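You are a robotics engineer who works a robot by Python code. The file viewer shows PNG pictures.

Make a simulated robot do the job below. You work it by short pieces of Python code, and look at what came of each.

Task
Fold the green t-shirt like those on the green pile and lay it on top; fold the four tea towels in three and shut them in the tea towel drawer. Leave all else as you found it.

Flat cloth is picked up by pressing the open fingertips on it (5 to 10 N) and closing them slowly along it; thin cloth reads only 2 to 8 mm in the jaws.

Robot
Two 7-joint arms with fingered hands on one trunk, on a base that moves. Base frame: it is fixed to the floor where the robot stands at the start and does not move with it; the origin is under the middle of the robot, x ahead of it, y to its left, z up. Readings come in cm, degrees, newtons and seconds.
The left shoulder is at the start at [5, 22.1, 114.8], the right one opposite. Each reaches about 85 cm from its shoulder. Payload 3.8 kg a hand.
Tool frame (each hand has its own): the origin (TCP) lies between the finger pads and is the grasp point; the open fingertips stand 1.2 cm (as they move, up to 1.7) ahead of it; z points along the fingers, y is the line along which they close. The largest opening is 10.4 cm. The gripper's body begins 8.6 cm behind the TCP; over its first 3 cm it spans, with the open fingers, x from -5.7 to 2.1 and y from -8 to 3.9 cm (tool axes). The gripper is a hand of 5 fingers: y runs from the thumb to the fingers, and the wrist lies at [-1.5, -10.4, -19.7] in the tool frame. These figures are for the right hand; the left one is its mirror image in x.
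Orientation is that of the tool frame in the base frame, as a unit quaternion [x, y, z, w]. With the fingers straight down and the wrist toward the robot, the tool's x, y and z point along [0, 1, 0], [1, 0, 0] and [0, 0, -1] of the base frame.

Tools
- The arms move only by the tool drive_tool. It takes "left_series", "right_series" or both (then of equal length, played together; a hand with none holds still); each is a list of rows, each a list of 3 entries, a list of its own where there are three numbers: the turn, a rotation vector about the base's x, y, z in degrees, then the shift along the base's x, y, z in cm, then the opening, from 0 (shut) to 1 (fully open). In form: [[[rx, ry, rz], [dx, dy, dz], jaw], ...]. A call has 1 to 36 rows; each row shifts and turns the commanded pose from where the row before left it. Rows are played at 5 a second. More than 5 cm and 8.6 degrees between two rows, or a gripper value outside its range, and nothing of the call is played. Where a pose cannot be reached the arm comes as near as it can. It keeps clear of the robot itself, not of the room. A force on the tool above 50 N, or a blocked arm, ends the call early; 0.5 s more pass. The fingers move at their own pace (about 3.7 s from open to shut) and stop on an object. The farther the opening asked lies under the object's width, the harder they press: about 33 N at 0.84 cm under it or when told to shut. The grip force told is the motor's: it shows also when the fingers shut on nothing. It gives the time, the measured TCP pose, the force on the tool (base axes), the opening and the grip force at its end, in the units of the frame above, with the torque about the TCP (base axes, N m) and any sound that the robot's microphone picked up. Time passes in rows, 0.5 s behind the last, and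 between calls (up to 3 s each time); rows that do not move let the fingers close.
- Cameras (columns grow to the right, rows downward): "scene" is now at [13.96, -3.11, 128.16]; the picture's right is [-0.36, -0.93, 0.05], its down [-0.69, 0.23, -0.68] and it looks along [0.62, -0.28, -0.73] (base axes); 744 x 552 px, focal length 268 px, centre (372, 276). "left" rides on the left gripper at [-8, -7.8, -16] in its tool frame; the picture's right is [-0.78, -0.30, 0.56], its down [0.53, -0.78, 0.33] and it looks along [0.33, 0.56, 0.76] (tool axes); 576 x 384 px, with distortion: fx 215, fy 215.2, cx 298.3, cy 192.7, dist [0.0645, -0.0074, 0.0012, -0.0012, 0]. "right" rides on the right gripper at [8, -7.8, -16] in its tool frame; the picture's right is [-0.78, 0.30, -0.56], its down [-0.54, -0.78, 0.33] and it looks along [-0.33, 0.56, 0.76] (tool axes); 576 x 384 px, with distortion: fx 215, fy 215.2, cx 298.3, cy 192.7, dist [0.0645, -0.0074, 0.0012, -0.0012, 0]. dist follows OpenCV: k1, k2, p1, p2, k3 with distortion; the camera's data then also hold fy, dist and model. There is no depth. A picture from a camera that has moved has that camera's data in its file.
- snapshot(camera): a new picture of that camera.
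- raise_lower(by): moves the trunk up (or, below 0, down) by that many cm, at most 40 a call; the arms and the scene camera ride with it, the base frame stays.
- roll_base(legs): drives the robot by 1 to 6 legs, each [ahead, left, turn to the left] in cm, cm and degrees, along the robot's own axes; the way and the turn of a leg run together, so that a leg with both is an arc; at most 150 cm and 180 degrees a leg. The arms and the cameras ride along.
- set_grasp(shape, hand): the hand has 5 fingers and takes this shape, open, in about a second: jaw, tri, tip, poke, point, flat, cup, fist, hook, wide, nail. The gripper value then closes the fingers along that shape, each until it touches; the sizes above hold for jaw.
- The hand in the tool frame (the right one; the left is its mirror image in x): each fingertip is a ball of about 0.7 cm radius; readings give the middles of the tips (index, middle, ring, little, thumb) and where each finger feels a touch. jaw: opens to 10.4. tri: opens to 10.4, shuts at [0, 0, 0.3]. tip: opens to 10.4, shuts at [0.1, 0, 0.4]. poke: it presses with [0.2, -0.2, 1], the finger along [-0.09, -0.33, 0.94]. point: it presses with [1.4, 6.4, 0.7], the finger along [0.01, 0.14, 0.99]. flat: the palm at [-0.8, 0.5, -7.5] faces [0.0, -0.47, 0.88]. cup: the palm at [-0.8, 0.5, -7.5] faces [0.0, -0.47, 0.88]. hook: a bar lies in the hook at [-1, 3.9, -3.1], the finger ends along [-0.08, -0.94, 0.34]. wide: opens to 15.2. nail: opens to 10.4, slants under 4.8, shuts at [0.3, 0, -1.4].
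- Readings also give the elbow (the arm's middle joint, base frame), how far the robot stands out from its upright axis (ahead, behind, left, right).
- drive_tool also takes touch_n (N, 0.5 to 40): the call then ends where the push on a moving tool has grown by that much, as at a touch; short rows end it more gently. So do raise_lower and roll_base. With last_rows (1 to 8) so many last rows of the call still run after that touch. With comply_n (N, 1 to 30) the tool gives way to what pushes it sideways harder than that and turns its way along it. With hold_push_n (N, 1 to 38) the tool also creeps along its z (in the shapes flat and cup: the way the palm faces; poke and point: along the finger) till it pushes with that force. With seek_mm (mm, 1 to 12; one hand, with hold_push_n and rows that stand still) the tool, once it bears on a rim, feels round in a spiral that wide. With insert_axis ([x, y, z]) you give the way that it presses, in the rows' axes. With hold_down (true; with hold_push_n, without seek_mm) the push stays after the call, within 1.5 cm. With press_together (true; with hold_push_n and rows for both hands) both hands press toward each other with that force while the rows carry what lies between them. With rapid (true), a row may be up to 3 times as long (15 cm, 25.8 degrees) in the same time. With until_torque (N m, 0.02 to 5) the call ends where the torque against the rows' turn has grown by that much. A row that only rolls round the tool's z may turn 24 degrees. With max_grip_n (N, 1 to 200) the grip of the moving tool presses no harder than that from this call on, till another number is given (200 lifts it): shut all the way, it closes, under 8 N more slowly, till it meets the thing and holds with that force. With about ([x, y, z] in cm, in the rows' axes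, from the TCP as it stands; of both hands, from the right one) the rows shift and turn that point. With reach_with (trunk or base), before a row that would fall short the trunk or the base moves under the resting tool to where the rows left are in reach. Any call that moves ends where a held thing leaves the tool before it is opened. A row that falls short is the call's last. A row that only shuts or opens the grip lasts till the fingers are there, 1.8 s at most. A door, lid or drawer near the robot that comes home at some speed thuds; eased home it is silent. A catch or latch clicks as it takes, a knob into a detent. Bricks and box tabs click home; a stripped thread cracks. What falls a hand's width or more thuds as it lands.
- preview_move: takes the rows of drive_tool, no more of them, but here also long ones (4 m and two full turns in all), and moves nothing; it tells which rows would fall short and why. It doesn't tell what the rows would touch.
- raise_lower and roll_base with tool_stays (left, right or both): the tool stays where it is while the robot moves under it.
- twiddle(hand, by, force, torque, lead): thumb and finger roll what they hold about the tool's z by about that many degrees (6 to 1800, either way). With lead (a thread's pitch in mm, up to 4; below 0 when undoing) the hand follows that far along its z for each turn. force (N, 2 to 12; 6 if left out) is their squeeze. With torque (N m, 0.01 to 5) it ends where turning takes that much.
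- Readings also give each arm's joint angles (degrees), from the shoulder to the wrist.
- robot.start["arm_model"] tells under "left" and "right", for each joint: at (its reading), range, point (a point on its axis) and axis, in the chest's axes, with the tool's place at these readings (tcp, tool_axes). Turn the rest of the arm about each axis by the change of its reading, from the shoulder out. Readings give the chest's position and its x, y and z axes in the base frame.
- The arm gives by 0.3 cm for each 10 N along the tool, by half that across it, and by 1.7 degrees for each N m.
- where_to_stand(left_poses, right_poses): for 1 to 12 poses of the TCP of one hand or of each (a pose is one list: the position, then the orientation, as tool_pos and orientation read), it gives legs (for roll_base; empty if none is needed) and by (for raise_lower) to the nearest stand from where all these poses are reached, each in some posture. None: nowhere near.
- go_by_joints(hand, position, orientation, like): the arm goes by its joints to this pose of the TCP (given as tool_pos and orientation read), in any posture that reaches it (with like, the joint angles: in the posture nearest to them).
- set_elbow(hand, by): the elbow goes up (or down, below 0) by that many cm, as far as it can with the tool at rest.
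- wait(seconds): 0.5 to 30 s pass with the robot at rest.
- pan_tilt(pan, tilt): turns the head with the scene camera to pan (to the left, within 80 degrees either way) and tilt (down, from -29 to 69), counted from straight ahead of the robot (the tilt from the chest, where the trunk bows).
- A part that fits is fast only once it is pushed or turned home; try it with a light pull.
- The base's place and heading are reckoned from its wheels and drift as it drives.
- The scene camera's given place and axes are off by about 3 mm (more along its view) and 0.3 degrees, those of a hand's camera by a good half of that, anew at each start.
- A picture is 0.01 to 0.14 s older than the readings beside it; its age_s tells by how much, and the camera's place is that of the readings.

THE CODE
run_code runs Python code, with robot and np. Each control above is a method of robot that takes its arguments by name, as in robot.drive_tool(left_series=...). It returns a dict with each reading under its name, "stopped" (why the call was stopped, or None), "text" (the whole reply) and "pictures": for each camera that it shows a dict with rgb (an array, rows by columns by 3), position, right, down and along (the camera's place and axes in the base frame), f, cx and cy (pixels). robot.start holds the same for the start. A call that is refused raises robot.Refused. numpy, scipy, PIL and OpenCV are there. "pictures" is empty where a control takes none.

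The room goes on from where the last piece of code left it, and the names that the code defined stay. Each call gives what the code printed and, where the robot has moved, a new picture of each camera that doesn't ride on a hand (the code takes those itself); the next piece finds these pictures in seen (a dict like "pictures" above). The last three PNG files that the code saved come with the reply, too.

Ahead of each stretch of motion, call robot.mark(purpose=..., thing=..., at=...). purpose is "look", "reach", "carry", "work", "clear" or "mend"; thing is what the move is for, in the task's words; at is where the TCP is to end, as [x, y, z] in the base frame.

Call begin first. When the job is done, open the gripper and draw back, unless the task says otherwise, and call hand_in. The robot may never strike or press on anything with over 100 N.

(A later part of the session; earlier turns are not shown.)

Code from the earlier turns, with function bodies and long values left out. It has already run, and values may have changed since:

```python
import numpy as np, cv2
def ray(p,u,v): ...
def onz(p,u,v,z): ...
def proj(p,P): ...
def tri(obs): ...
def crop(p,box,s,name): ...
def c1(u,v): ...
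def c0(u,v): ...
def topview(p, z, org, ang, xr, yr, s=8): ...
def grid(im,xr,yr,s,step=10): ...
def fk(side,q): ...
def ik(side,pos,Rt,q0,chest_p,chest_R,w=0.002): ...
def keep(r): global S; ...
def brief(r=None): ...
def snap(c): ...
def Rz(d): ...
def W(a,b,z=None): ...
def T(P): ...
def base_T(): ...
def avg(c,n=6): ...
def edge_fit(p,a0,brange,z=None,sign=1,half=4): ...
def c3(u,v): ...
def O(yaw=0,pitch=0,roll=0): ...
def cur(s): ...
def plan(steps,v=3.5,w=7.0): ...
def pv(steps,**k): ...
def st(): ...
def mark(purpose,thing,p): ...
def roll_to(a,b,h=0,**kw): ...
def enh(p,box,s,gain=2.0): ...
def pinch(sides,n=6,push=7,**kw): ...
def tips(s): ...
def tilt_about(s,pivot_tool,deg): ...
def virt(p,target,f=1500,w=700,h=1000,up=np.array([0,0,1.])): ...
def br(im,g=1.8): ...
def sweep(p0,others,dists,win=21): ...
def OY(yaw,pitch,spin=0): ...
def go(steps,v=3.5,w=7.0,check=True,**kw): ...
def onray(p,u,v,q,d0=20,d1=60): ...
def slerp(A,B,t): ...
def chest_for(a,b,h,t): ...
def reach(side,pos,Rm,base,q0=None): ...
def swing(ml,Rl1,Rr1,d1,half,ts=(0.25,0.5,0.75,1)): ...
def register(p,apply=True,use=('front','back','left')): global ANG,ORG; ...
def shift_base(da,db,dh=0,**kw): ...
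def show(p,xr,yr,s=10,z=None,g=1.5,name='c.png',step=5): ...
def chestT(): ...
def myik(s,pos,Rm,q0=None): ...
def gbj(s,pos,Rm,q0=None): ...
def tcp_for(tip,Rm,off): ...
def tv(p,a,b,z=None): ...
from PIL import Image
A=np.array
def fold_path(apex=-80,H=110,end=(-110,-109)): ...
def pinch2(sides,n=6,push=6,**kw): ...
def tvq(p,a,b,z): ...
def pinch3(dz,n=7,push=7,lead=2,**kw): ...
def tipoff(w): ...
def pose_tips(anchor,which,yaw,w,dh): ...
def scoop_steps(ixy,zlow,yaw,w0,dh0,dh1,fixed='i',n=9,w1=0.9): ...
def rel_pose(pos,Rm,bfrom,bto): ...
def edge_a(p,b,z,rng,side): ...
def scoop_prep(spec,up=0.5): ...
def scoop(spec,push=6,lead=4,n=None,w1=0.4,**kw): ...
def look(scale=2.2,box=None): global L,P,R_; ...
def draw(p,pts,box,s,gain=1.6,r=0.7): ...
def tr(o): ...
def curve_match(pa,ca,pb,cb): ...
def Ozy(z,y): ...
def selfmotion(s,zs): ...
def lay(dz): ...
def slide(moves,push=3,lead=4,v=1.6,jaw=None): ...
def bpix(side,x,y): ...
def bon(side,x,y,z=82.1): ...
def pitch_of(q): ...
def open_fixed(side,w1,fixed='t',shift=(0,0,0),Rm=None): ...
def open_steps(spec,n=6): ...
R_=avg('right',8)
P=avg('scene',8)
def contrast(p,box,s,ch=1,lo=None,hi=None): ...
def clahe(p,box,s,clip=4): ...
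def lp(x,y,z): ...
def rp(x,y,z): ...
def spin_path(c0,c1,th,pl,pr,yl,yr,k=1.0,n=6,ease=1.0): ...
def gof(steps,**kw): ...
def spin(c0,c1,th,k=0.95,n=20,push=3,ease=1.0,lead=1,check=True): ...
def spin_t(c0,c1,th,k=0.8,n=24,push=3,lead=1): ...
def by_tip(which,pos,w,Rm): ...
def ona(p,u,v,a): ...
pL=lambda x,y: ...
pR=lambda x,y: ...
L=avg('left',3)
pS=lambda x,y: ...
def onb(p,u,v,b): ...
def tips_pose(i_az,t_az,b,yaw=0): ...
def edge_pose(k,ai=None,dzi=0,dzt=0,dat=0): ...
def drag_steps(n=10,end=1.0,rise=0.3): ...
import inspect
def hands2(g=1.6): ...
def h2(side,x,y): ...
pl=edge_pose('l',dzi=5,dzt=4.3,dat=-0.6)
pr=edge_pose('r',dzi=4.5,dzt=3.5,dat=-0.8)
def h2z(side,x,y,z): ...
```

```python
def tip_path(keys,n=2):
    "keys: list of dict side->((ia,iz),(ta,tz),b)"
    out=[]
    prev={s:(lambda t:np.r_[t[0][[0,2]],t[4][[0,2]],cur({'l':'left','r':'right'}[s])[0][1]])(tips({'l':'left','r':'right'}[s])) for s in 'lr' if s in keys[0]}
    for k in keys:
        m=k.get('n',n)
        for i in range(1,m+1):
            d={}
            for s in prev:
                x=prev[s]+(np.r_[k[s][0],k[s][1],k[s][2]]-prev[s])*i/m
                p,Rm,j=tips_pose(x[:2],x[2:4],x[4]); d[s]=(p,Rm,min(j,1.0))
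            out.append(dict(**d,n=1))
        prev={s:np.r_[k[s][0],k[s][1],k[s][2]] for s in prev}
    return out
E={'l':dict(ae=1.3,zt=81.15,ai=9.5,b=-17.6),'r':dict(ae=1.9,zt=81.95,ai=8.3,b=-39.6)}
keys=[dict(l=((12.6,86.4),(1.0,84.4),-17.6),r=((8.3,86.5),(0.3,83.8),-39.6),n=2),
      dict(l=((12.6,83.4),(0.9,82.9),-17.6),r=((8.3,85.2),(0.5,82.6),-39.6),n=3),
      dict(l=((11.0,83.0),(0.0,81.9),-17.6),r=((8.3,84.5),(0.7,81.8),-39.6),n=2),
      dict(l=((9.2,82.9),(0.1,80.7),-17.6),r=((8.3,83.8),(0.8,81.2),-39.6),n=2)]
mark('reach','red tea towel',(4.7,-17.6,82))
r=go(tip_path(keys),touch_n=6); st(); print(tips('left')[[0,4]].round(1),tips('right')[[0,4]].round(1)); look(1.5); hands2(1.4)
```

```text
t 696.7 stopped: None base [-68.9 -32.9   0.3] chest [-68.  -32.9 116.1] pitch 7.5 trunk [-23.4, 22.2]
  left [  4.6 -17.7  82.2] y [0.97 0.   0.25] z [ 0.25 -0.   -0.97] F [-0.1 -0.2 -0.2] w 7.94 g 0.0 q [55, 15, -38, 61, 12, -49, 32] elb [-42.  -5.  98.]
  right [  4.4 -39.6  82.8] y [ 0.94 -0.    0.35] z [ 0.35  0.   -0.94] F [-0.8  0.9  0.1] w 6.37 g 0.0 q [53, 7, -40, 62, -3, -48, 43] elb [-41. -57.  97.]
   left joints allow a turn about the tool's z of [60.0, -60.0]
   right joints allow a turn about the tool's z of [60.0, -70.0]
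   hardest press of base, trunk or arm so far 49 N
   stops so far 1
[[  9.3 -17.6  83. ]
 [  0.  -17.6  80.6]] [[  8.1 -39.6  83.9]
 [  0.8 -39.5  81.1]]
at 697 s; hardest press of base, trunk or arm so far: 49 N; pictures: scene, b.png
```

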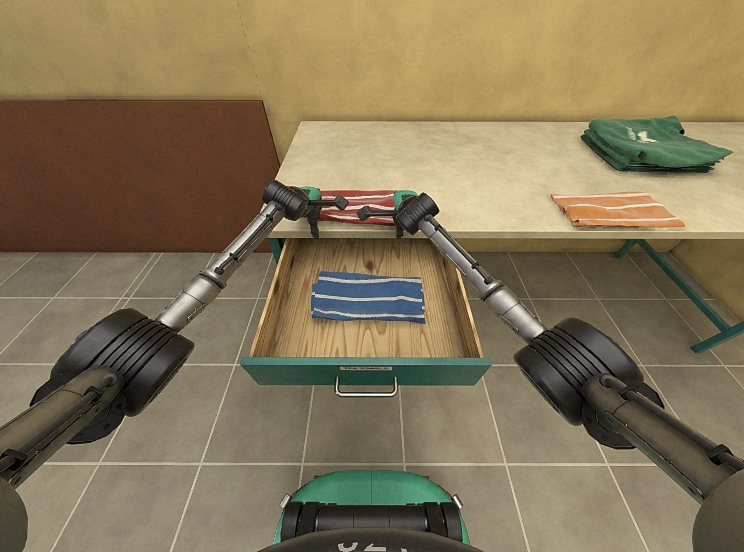

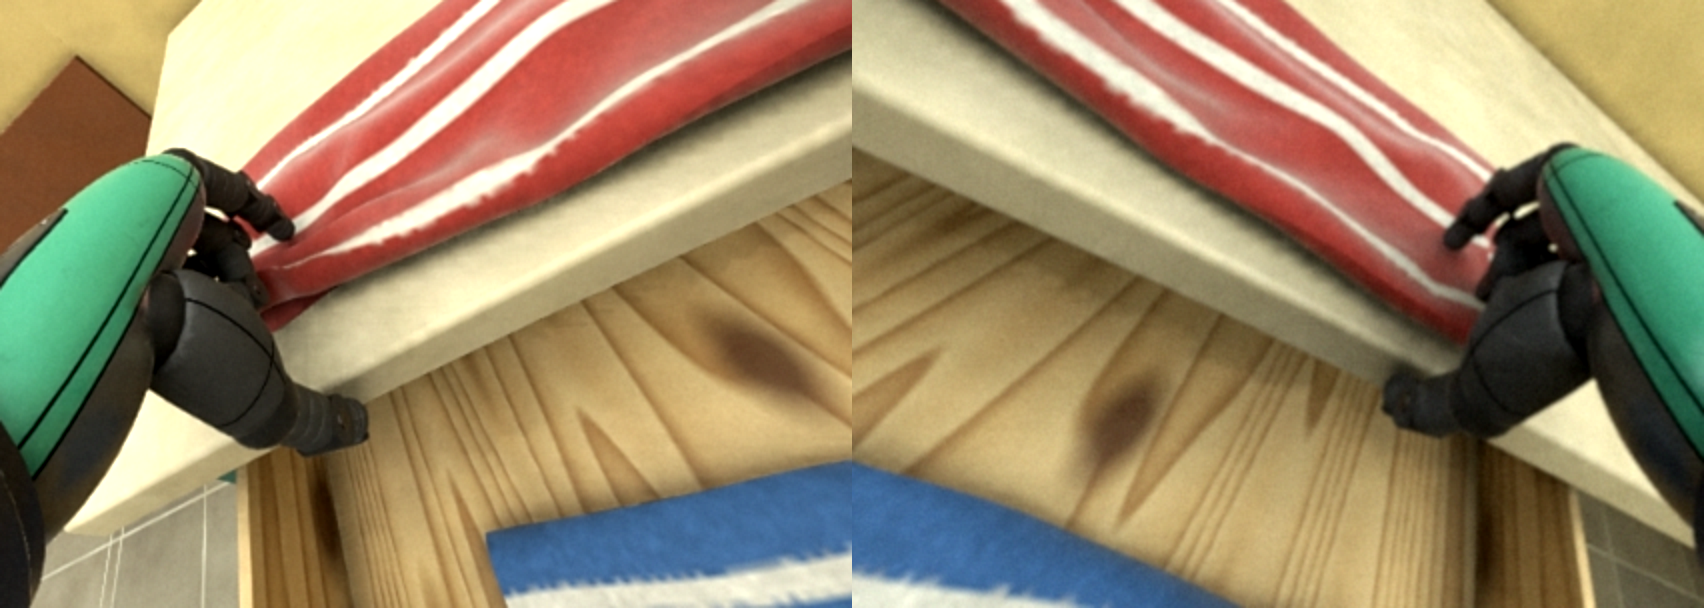

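```python
print('L bottom edge',h2z('l',275,331,81.9),h2z('l',322,297,81.9))
print('L stripe1',[h2z('l',282,266,z) for z in (83,84,85)],[h2z('l',400,225,z) for z in (83,84)],[h2z('l',600,105,z) for z in (83,84)])
print('L stripe2',[h2z('l',262,245,z) for z in (82.5,83.5)],[h2z('l',400,150,z) for z in (82.5,83.5)])
print('L F1',[h2z('l',272,303,z) for z in (82.3,83)],[h2z('l',450,240,z) for z in (82.3,83)])
print('L stripe3',[h2z('l',262,185,z) for z in (82.5,84)])
print('R stripe1',[h2z('r',1440,288,z) for z in (83,84)],'stripe2',[h2z('r',1430,208,z) for z in (83,84)])
Image.fromarray(np.concatenate([enh(L,(250,140,380,270),6,1.7),enh(R_,(210,140,340,270),6,1.7)],1)).save('a.png')
show(P,(-4,26),(-52,-6),24,z=82.6,g=1.2)
```

```text
L bottom edge [  4.5 -15.5  81.9] [  4.8 -18.3  81.9]
L stripe1 [array([  6.7, -17.2,  83. ]), array([  5.6, -17.8,  84. ]), array([  4.6, -18.5,  85. ])] [array([  5., -23.,  83.]), array([  4. , -23.2,  84. ])] [array([  4.9, -30.5,  83. ]), array([  4. , -30.1,  84. ])]
L stripe2 [array([  9.5, -15.8,  82.5]), array([  8.3, -16.5,  83.5])] [array([  9.5, -24.4,  82.5]), array([  8.3, -24.5,  83.5])]
L F1 [array([  5.7, -15.8,  82.3]), array([  5. , -16.3,  83. ])] [array([  3.7, -24.3,  82.3]), array([  3.1, -24.4,  83. ])]
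L stripe3 [array([ 14.4, -16.3,  82.5]), array([ 11.9, -17.4,  84. ])]
R stripe1 [array([  5.2, -39.3,  83. ]), array([  4.1, -38.7,  84. ])] stripe2 [array([ 10.3, -38. ,  83. ]), array([  8.7, -37.5,  84. ])]
at 697 s; hardest press of base, trunk or arm so far: 49 N; pictures: a.png, c.png
```

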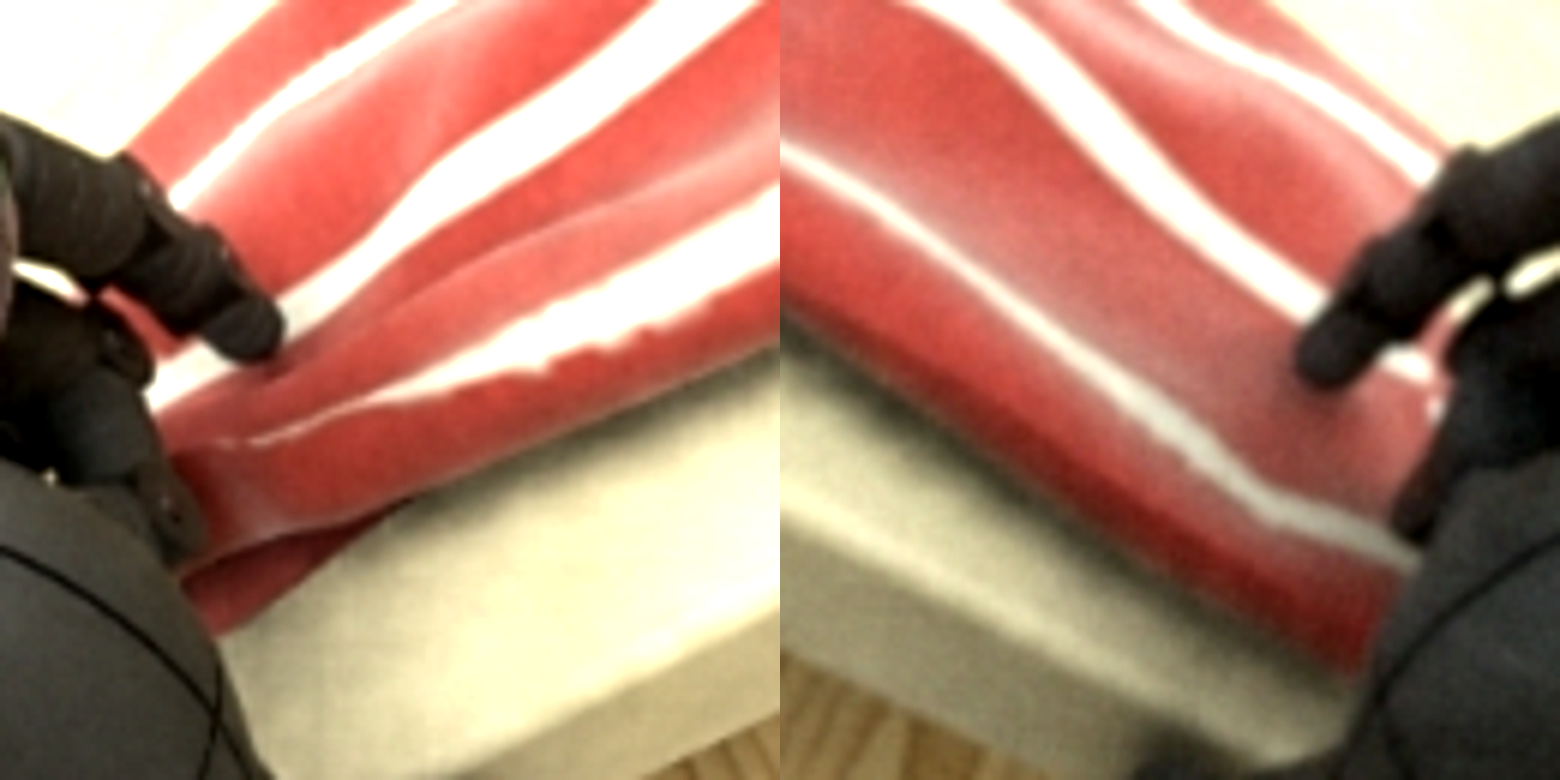

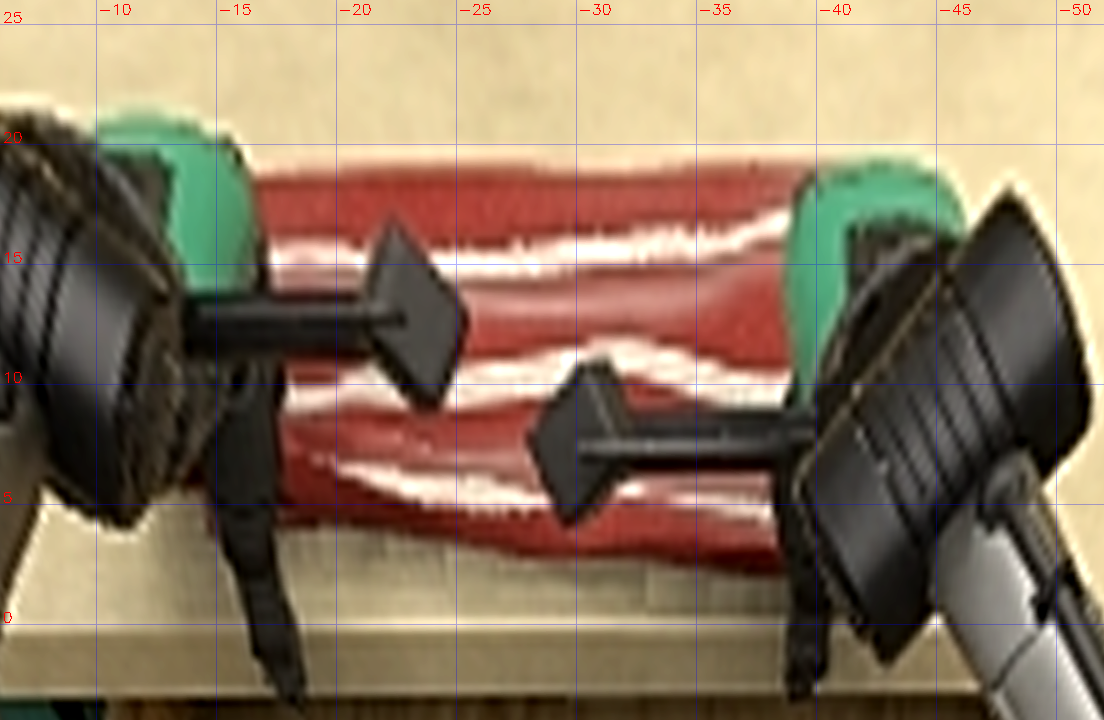

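```python
keys=[dict(l=((8.9,83.7),(0.1,81.0),-17.6),r=((8.2,83.8),(0.8,81.2),-39.6),n=1),
      dict(l=((7.4,83.5),(0.1,80.7),-17.6),r=((8.2,83.6),(0.8,81.1),-39.6),n=2),
      dict(l=((7.0,82.3),(0.15,80.2),-17.6),r=((8.2,83.05),(0.8,80.95),-39.6),n=2)]
r=go(tip_path(keys),touch_n=7); st(); print(tips('left')[[0,4]].round(1),tips('right')[[0,4]].round(1)); look(1.5); hands2(1.4)
```

```text
t 698.5 stopped: None base [-68.9 -32.9   0.3] chest [-68.  -32.9 116.1] pitch 7.5 trunk [-23.4, 22.2]
  left [  3.4 -17.6  81.6] y [ 0.95 -0.    0.31] z [ 0.31  0.   -0.95] F [-0.3 -0.   0.8] w 5.53 g 0.1 q [50, 17, -38, 67, 8, -47, 35] elb [-43.  -4.  96.]
  right [  4.4 -39.5  82.4] y [0.96 0.   0.29] z [ 0.29  0.   -0.96] F [-0.7  0.5  0.1] w 6.17 g 0.0 q [55, 6, -40, 58, 1, -50, 40] elb [-41. -56.  98.]
   left joints allow a turn about the tool's z of [70.0, -70.0]
   right joints allow a turn about the tool's z of [50.0, -60.0]
   hardest press of base, trunk or arm so far 49 N
   stops so far 1
[[  6.8 -17.5  82.4]
 [  0.1 -17.6  80.3]] [[  8.1 -39.5  83.2]
 [  0.8 -39.6  81. ]]
at 699 s; hardest press of base, trunk or arm so far: 49 N; pictures: scene, b.png
```

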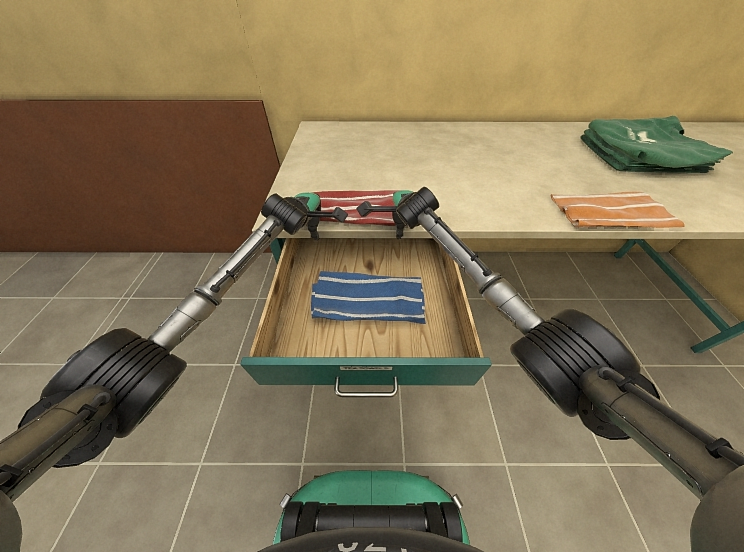

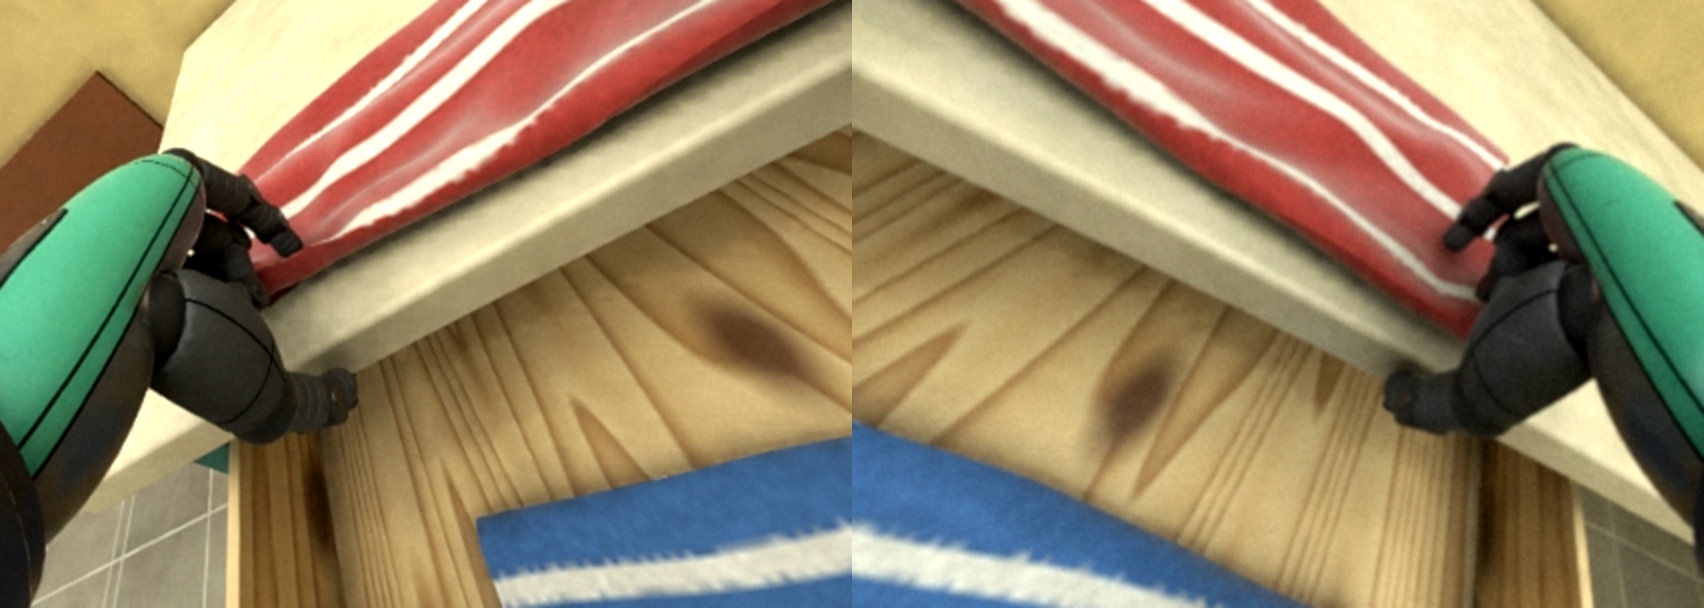

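```python
E={'l':dict(ae=1.3,zt=80.95,ai=6.9,b=-17.6),'r':dict(ae=1.9,zt=81.6,ai=8.0,b=-39.6)}
r=go([dict(l=edge_pose('l'),r=edge_pose('r'),n=2)]); st(); print(tips('left')[[0,4]].round(1),tips('right')[[0,4]].round(1))
```

```text
t 699.3 stopped: None base [-68.9 -32.9   0.3] chest [-68.1 -32.9 116.2] pitch 7.4 trunk [-23.4, 22.2]
  left [  3.5 -17.6  81.6] y [ 0.95 -0.    0.32] z [ 0.32  0.   -0.95] F [-0.4 -0.1  3.4] w 5.54 g 0.0 q [50, 17, -38, 66, 8, -46, 35] elb [-43.  -4.  96.]
  right [  4.3 -39.6  82.3] y [0.96 0.01 0.3 ] z [ 0.3   0.   -0.96] F [-0.9  1.7  3.8] w 6.03 g 0.1 q [55, 6, -40, 58, 0, -49, 40] elb [-41. -56.  98.]
   left joints allow a turn about the tool's z of [70.0, -70.0]
   right joints allow a turn about the tool's z of [50.0, -60.0]
   hardest press of base, trunk or arm so far 49 N
   stops so far 1
[[  6.9 -17.5  82.3]
 [  0.3 -17.6  80.1]] [[  8.1 -39.5  83.1]
 [  0.8 -39.5  80.9]]
at 699 s; hardest press of base, trunk or arm so far: 49 N; pictures: scene
```

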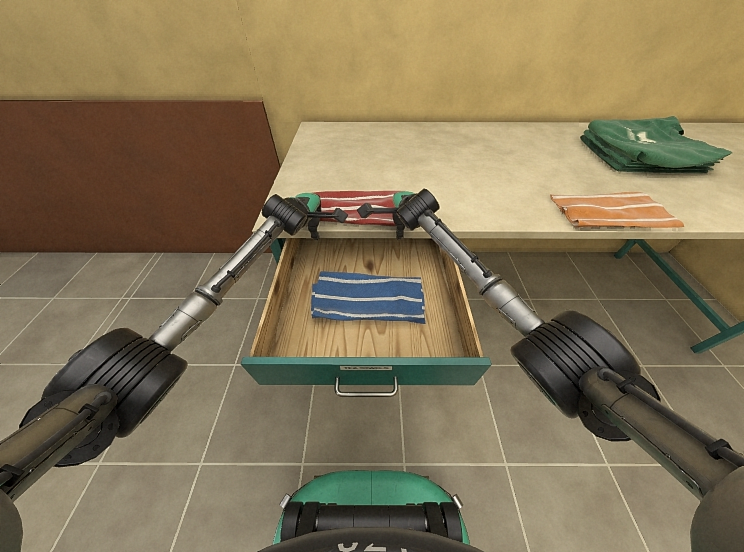

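```python
E['l']['zt']=81.05; E['r']['zt']=81.75
mark('reach','red tea towel',(1.2,-17.6,81.6))
r=go(drag_steps(n=11)); st(); print(tips('left')[[0,4]].round(1),tips('right')[[0,4]].round(1)); look(1.5)
```

```text
t 701.9 stopped: None base [-68.9 -32.9   0.3] chest [-68.2 -32.9 116.2] pitch 7.4 trunk [-23.4, 22.2]
  left [  1.  -17.6  81.3] y [ 0.74 -0.    0.67] z [ 0.67 -0.   -0.74] F [-0.4  0.6  3.2] w 2.23 g 30.9 q [31, 15, -28, 78, -35, -26, 60] elb [-51.  -4.  91.]
  right [  1.6 -39.6  82.2] y [ 0.74 -0.    0.67] z [ 0.67 -0.   -0.74] F [-1.9  0.5  3.4] w 1.93 g 5.5 q [37, 10, -39, 73, -44, -36, 72] elb [-47. -58.  92.]
   right_touch [None, None, None, None, [0.08, -0.67, 0.59]]
   left joints allow a turn about the tool's z of [330.0, -80.0]
   right joints allow a turn about the tool's z of [100.0, -150.0]
   hardest press of base, trunk or arm so far 49 N
   stops so far 1
[[  2.6 -17.7  82.2]
 [  0.3 -17.7  80.5]] [[  3.2 -39.6  83. ]
 [  1.  -39.6  81.3]]
at 702 s; hardest press of base, trunk or arm so far: 49 N; pictures: scene, b.png
```

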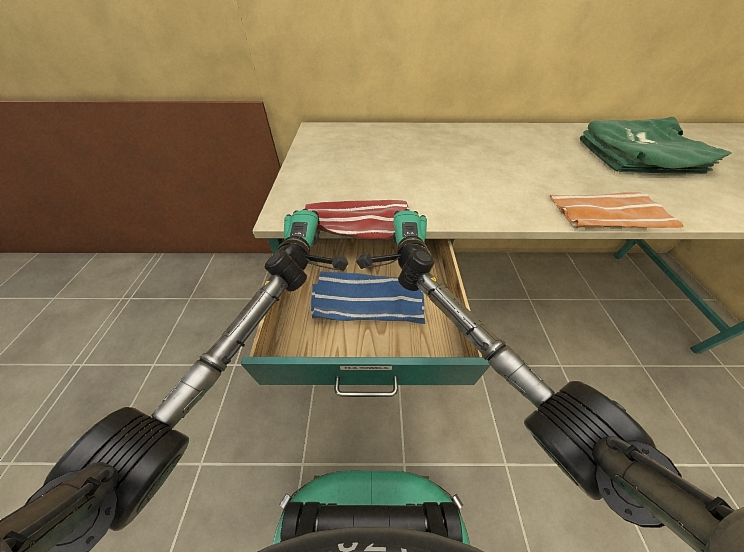

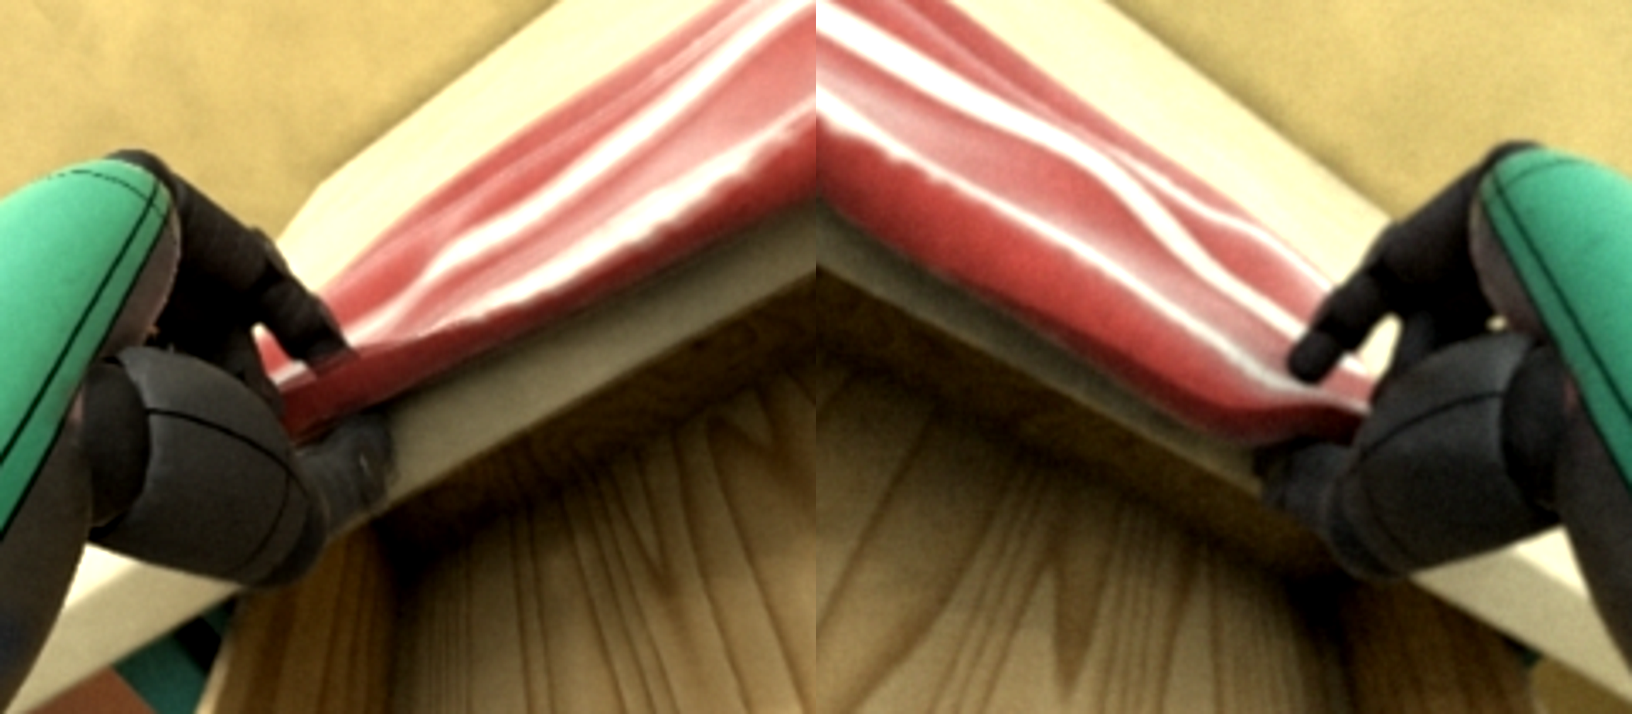

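```python
pl,Rl=cur('left');pr,Rr=cur('right')
pl=pl+[-0.85,0,-0.05]; pr=pr+[-0.8,0,-0.1]
steps=[dict(l=(pl,Rl,1.9/10.4),r=(pr,Rr,1.8/10.4),n=3)]
def close_steps(pl,Rl,pr,Rr):
    steps=[]
    for k,w in enumerate([1.35,0.85,0.35,0.0]):
        t=min((k+1)/3,1)
        steps.append(dict(l=(pl+A([-0.35,0,0.6])*t,Rl,w/10.4),r=(pr+A([-0.35,0,0.6])*t,Rr,w/10.4),n=1))
    steps.append(dict(l=steps[-1]['l'],r=steps[-1]['r'],n=3))
    return steps
r=go(steps+close_steps(pl,Rl,pr,Rr)); st(); print(tips('left')[[0,4]].round(1),tips('right')[[0,4]].round(1)); look(1.5)
```

```text
t 705.7 stopped: None base [-68.9 -32.9   0.3] chest [-68.1 -32.9 116.2] pitch 7.4 trunk [-23.4, 22.2]
  left [ -0.2 -17.6  81.9] y [ 0.74 -0.    0.67] z [ 0.67 -0.   -0.74] F [-0.5 -0.2  3.2] w 0.84 g 32.8 q [29, 17, -28, 82, -34, -28, 59] elb [-52.  -4.  90.]
  right [  0.5 -39.6  82.6] y [ 0.74 -0.01  0.67] z [ 0.67  0.   -0.74] F [-1.1  2.1  2.9] w 0.87 g 24.8 q [36, 11, -39, 77, -42, -37, 70] elb [-48. -59.  91.]
   left_mean force [-0.69, -0.05, 3.14]
   right_mean force [-0.78, 1.39, 2.61]
   left joints allow a turn about the tool's z of [330.0, -70.0]
   right joints allow a turn about the tool's z of [120.0, -170.0]
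   hardest press of base, trunk or arm so far 49 N
   stops so far 1
[[  0.6 -17.8  82.3]
 [ -0.5 -17.7  81.5]] [[  1.4 -39.4  83.1]
 [  0.2 -39.4  82.3]]
at 706 s; hardest press of base, trunk or arm so far: 49 N; pictures: scene, b.png
```

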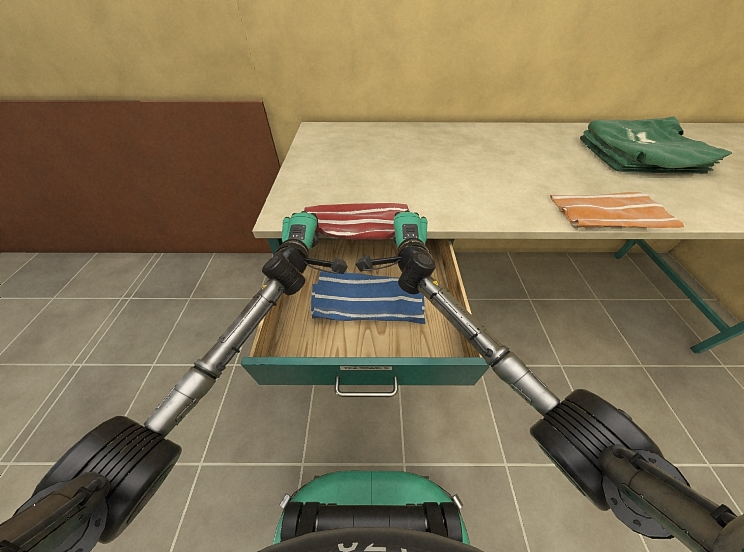

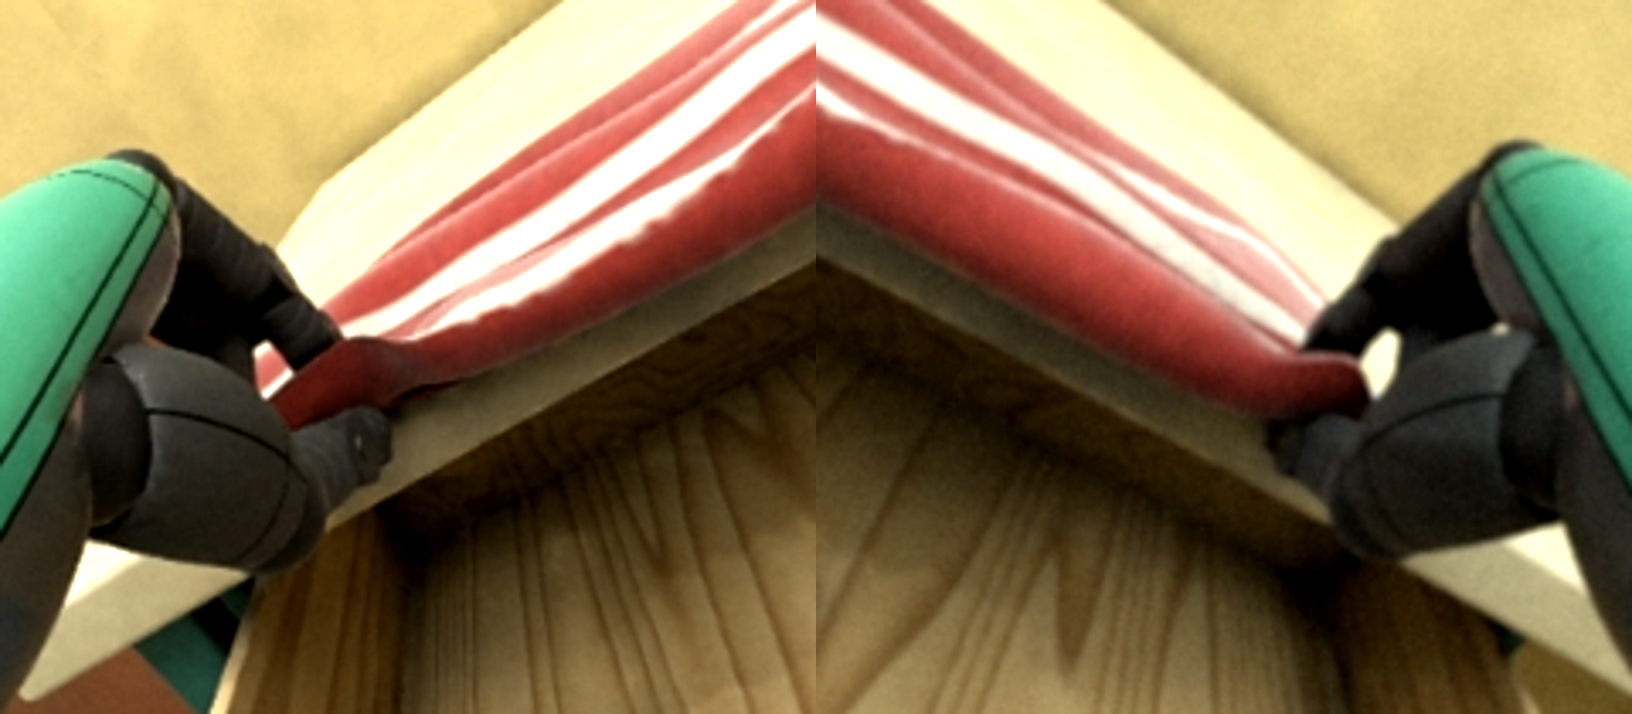

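```python
mark('carry','red tea towel',(1,-18.3,87))
r=go([dict(l=(A([0.8,-17.8,86.5]),OY(0,40),0),r=(A([1.3,-39.9,87.2]),OY(0,40),0))],v=1.5); st(); look(1.5)
```

```text
t 707.5 stopped: None base [-68.9 -32.9   0.3] chest [-68.  -32.9 116.2] pitch 7.5 trunk [-23.4, 22.2]
  left [  0.9 -17.8  86.2] y [0.76 0.01 0.65] z [ 0.65 -0.   -0.76] F [-0.1 -0.1 -0.5] w 0.83 g 33.6 q [34, 19, -31, 86, -22, -36, 52] elb [-50.  -3.  92.]
  right [  1.4 -40.   86.9] y [ 0.77 -0.    0.64] z [ 0.64 -0.01 -0.77] F [-1.1  1.2 -1.1] w 0.64 g 28.0 q [40, 13, -39, 82, -29, -43, 59] elb [-47. -59.  92.]
   left joints allow a turn about the tool's z of [50.0, -170.0]
   right joints allow a turn about the tool's z of [120.0, -60.0]
   hardest press of base, trunk or arm so far 49 N
   stops so far 1
at 708 s; hardest press of base, trunk or arm so far: 49 N; pictures: scene, b.png
```

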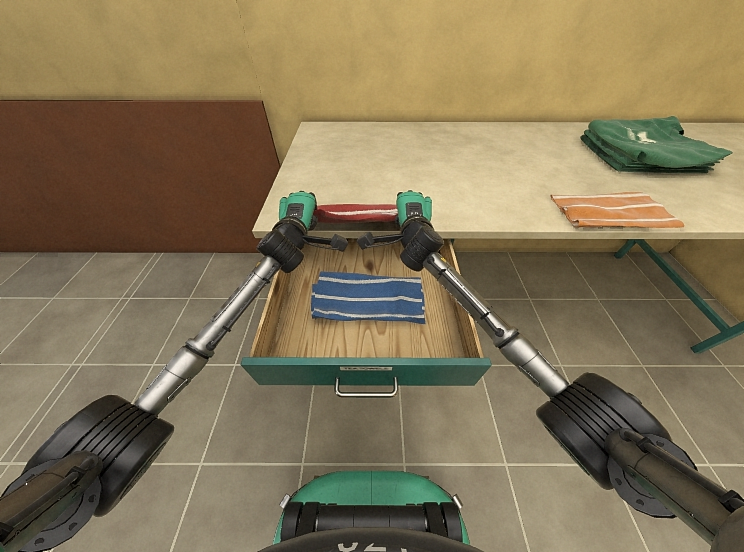

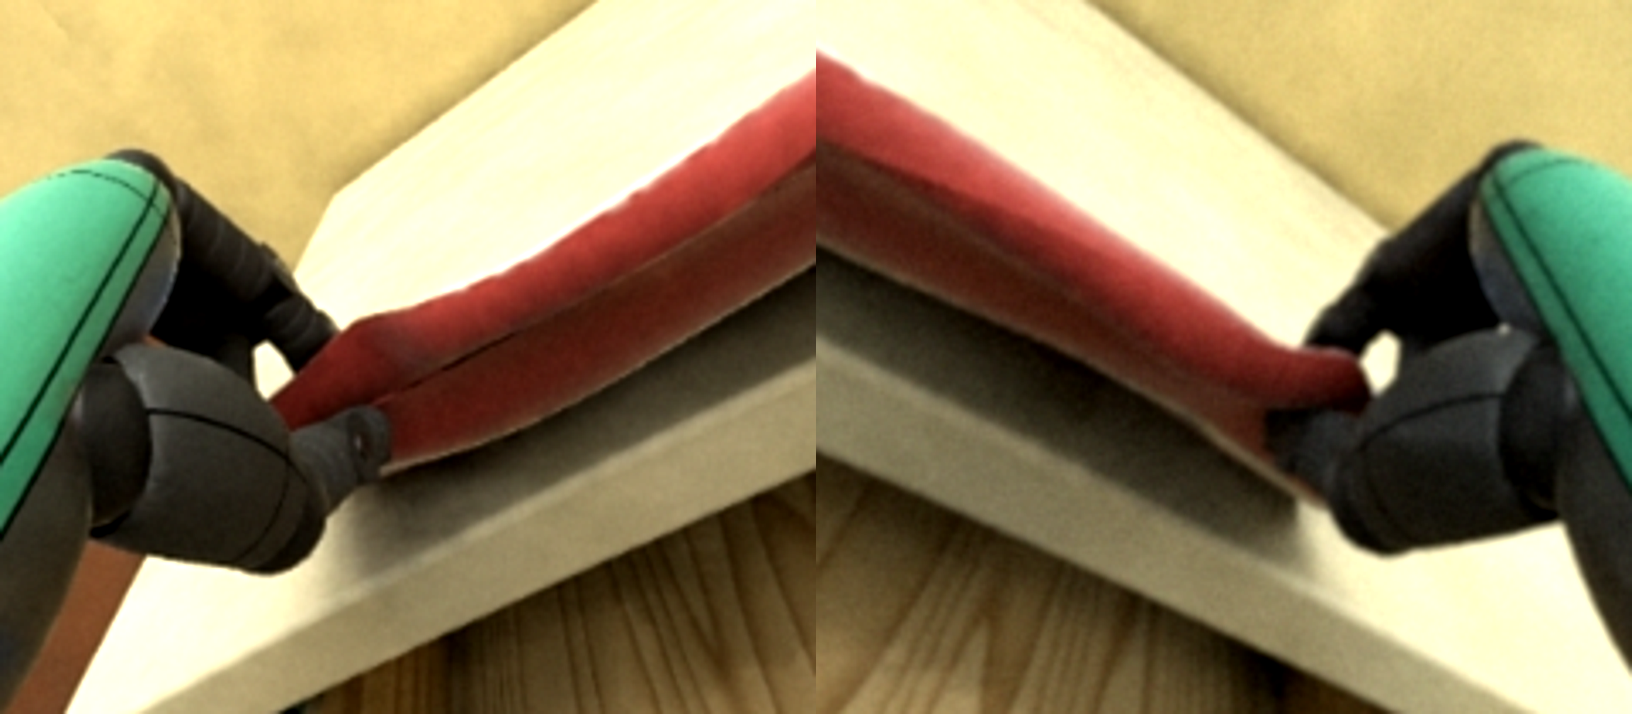

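```python
mark('carry','red tea towel',(-26,-20.1,87))
path=[dict(l=(A([-1.5,-18.2,92.5]),OY(0,34),0),r=(A([-1.0,-40.4,93.2]),OY(0,34),0)),
      dict(l=(A([-7,-19,95]),OY(0,26),0),r=(A([-6.4,-41.2,95.6]),OY(0,26),0)),
      dict(l=(A([-17,-19.8,92]),OY(0,12),0),r=(A([-16.4,-42.0,92.4]),OY(0,12),0)),
      dict(l=(A([-25,-20.1,86.5]),OY(0,0),0),r=(A([-24.4,-42.3,86.8]),OY(0,0),0))]
r=go(path,v=2.2); st(); look(1.5); hands2(1.4)
```

```text
t 712.0 stopped: None base [-68.9 -32.9   0.3] chest [-68.  -32.9 116.2] pitch 7.5 trunk [-23.4, 22.2]
  left [-25.1 -20.1  86.5] y [ 1. -0.  0.] z [ 0. -0. -1.] F [-0.3 -0.8  0. ] w 0.78 g 33.1 q [23, 32, -32, 131, 13, -95, 43] elb [-55.   4.  92.]
  right [-24.4 -42.3  86.9] y [1. 0. 0.] z [ 0. -0. -1.] F [-0.9  1.4 -0.7] w 0.63 g 27.8 q [25, 25, -35, 129, 8, -98, 43] elb [-53. -66.  91.]
   left joints allow a turn about the tool's z of [240.0, -30.0]
   right joints allow a turn about the tool's z of [30.0, -240.0]
   hardest press of base, trunk or arm so far 49 N
   stops so far 1
at 712 s; hardest press of base, trunk or arm so far: 49 N; pictures: scene, b.png
```

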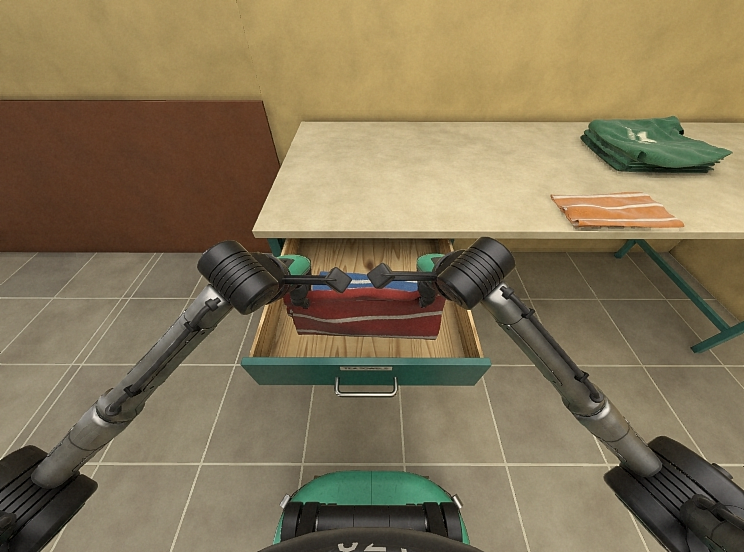

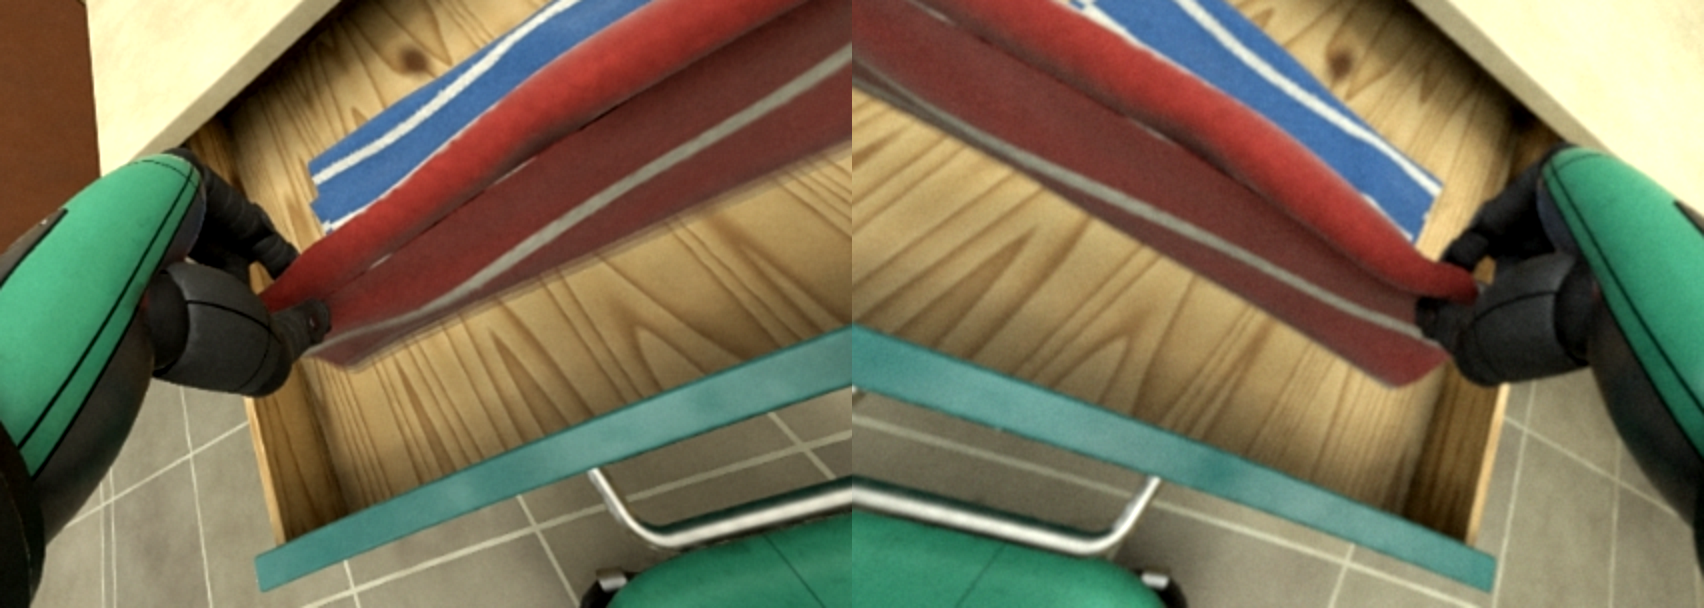

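```python
Image.fromarray(enh(P,(270,260,470,380),6,1.6)).save('a.png')
print(tr([(P,298,335),h2('l',357,373)]), tr([(P,436,339),h2('r',1395,389)]))
print('panel inner top L',[h2z('l',*p,78.2) for p in ((255,555),(500,462),(840,330))],'R',[h2z('r',*p,78.2) for p in ((860,326),(1200,447),(1497,558))])
print('panel tri',tr([(P,247,357.5),h2('l',255,555)]),tr([(P,486,358),h2('r',1497,558)]))
```

```text
(array([-24.8, -15.1,  72. ]), 0.21) (array([-25.3, -47.9,  72.2]), 0.62)
panel inner top L [array([-32.5,  -7.5,  78.2]), array([-32.6, -22.6,  78.2]), array([-32.2, -35.4,  78.2])] R [array([-32. , -25.8,  78.2]), array([-32.2, -37.7,  78.2]), array([-32. , -55.6,  78.2])]
panel tri (array([-32.7,  -7.5,  77.7]), 0.34) (array([-32.2, -55.7,  77.6]), 0.46)
at 712 s; hardest press of base, trunk or arm so far: 49 N; pictures: a.png
```

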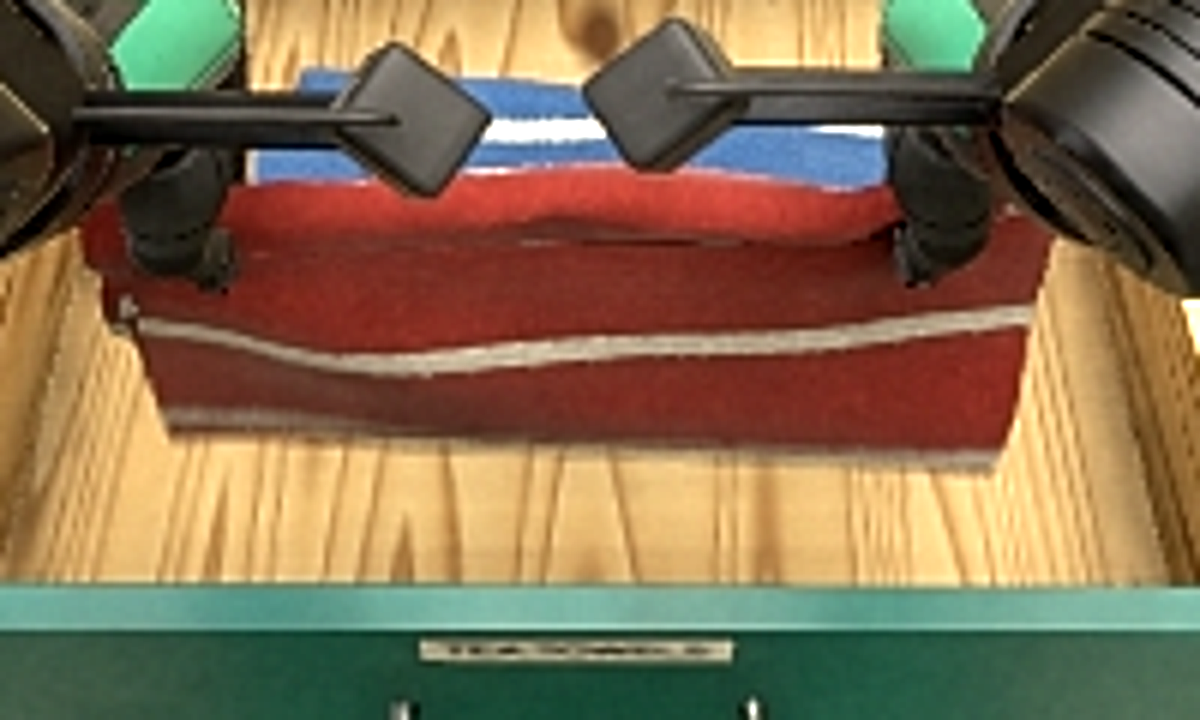

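```python
for z in (72,73,74,75,76): print(z,h2z('l',357,373,z),h2z('r',1395,389,z),T(onz(P,298.3,332.5,z)).round(1),T(onz(P,435.8,338.3,z)).round(1))
print(tr([(P,298.3,332.5),h2('l',357,373)]), tr([(P,435.8,338.3),h2('r',1395,389)]))
```

```text
72 [-24.7 -14.8  72. ] [-24.9 -48.5  72. ] [-24.2 -15.2  72. ] [-25.5 -47.4  72. ]
73 [-24.9 -15.3  73. ] [-25.1 -48.1  73. ] [-24.8 -15.5  73. ] [-26.  -47.1  73. ]
74 [-25.2 -15.7  74. ] [-25.3 -47.6  74. ] [-25.3 -15.8  74. ] [-26.5 -46.9  74. ]
75 [-25.5 -16.1  75. ] [-25.6 -47.1  75. ] [-25.8 -16.1  75. ] [-27.1 -46.6  75. ]
76 [-25.7 -16.6  76. ] [-25.8 -46.7  76. ] [-26.4 -16.4  76. ] [-27.6 -46.3  76. ]
(array([-25.2, -15.7,  73.9]), 0.07) (array([-25.4, -47.7,  72.6]), 0.58)
at 712 s; hardest press of base, trunk or arm so far: 49 N; pictures: none, as the robot has not moved
```

```python
mark('carry','red tea towel',(-20,-20.1,71.3))
def both(a,z,pt,bl,br,da=0.5,dz=0.5,jl=0,jr=0,**k): return dict(l=(A([a,bl,z]),OY(0,pt),jl),r=(A([a+da,br,z+dz]),OY(0,pt),jr),**k)
path=[both(-29.5,83.5,0,-20.1,-42.3,dz=0.3),both(-31.0,80.6,-3,-20.1,-42.3,dz=0.3),both(-30.3,78.8,-7,-20.1,-42.3,dz=0.3),both(-25.5,74.8,-16,-20.1,-42.3,dz=0.4),both(-20.6,71.4,-24,-20.1,-42.3,da=0.3,dz=0.6)]
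r=go(path,v=1.5); st(); look(1.5); hands2(1.4)
```

```text
t 717.2 stopped: None base [-68.9 -32.9   0.3] chest [-68.  -32.9 116.2] pitch 7.5 trunk [-23.4, 22.2]
  left [-20.6 -20.1  71.4] y [ 0.91 -0.01 -0.41] z [-0.41  0.   -0.91] F [-0.5 -1.6  0. ] w 0.78 g 33.5 q [32, 21, -36, 90, 24, -87, 33] elb [-50.  -2.  91.]
  right [-20.2 -42.4  71.9] y [ 0.91  0.   -0.41] z [-0.41 -0.   -0.91] F [-0.8  2.4 -0.3] w 0.6 g 28.0 q [33, 16, -36, 88, 20, -90, 34] elb [-49. -61.  91.]
   left joints allow a turn about the tool's z of [100.0, -100.0]
   right joints allow a turn about the tool's z of [90.0, -100.0]
   hardest press of base, trunk or arm so far 49 N
   stops so far 1
at 717 s; hardest press of base, trunk or arm so far: 49 N; pictures: scene, b.png
```

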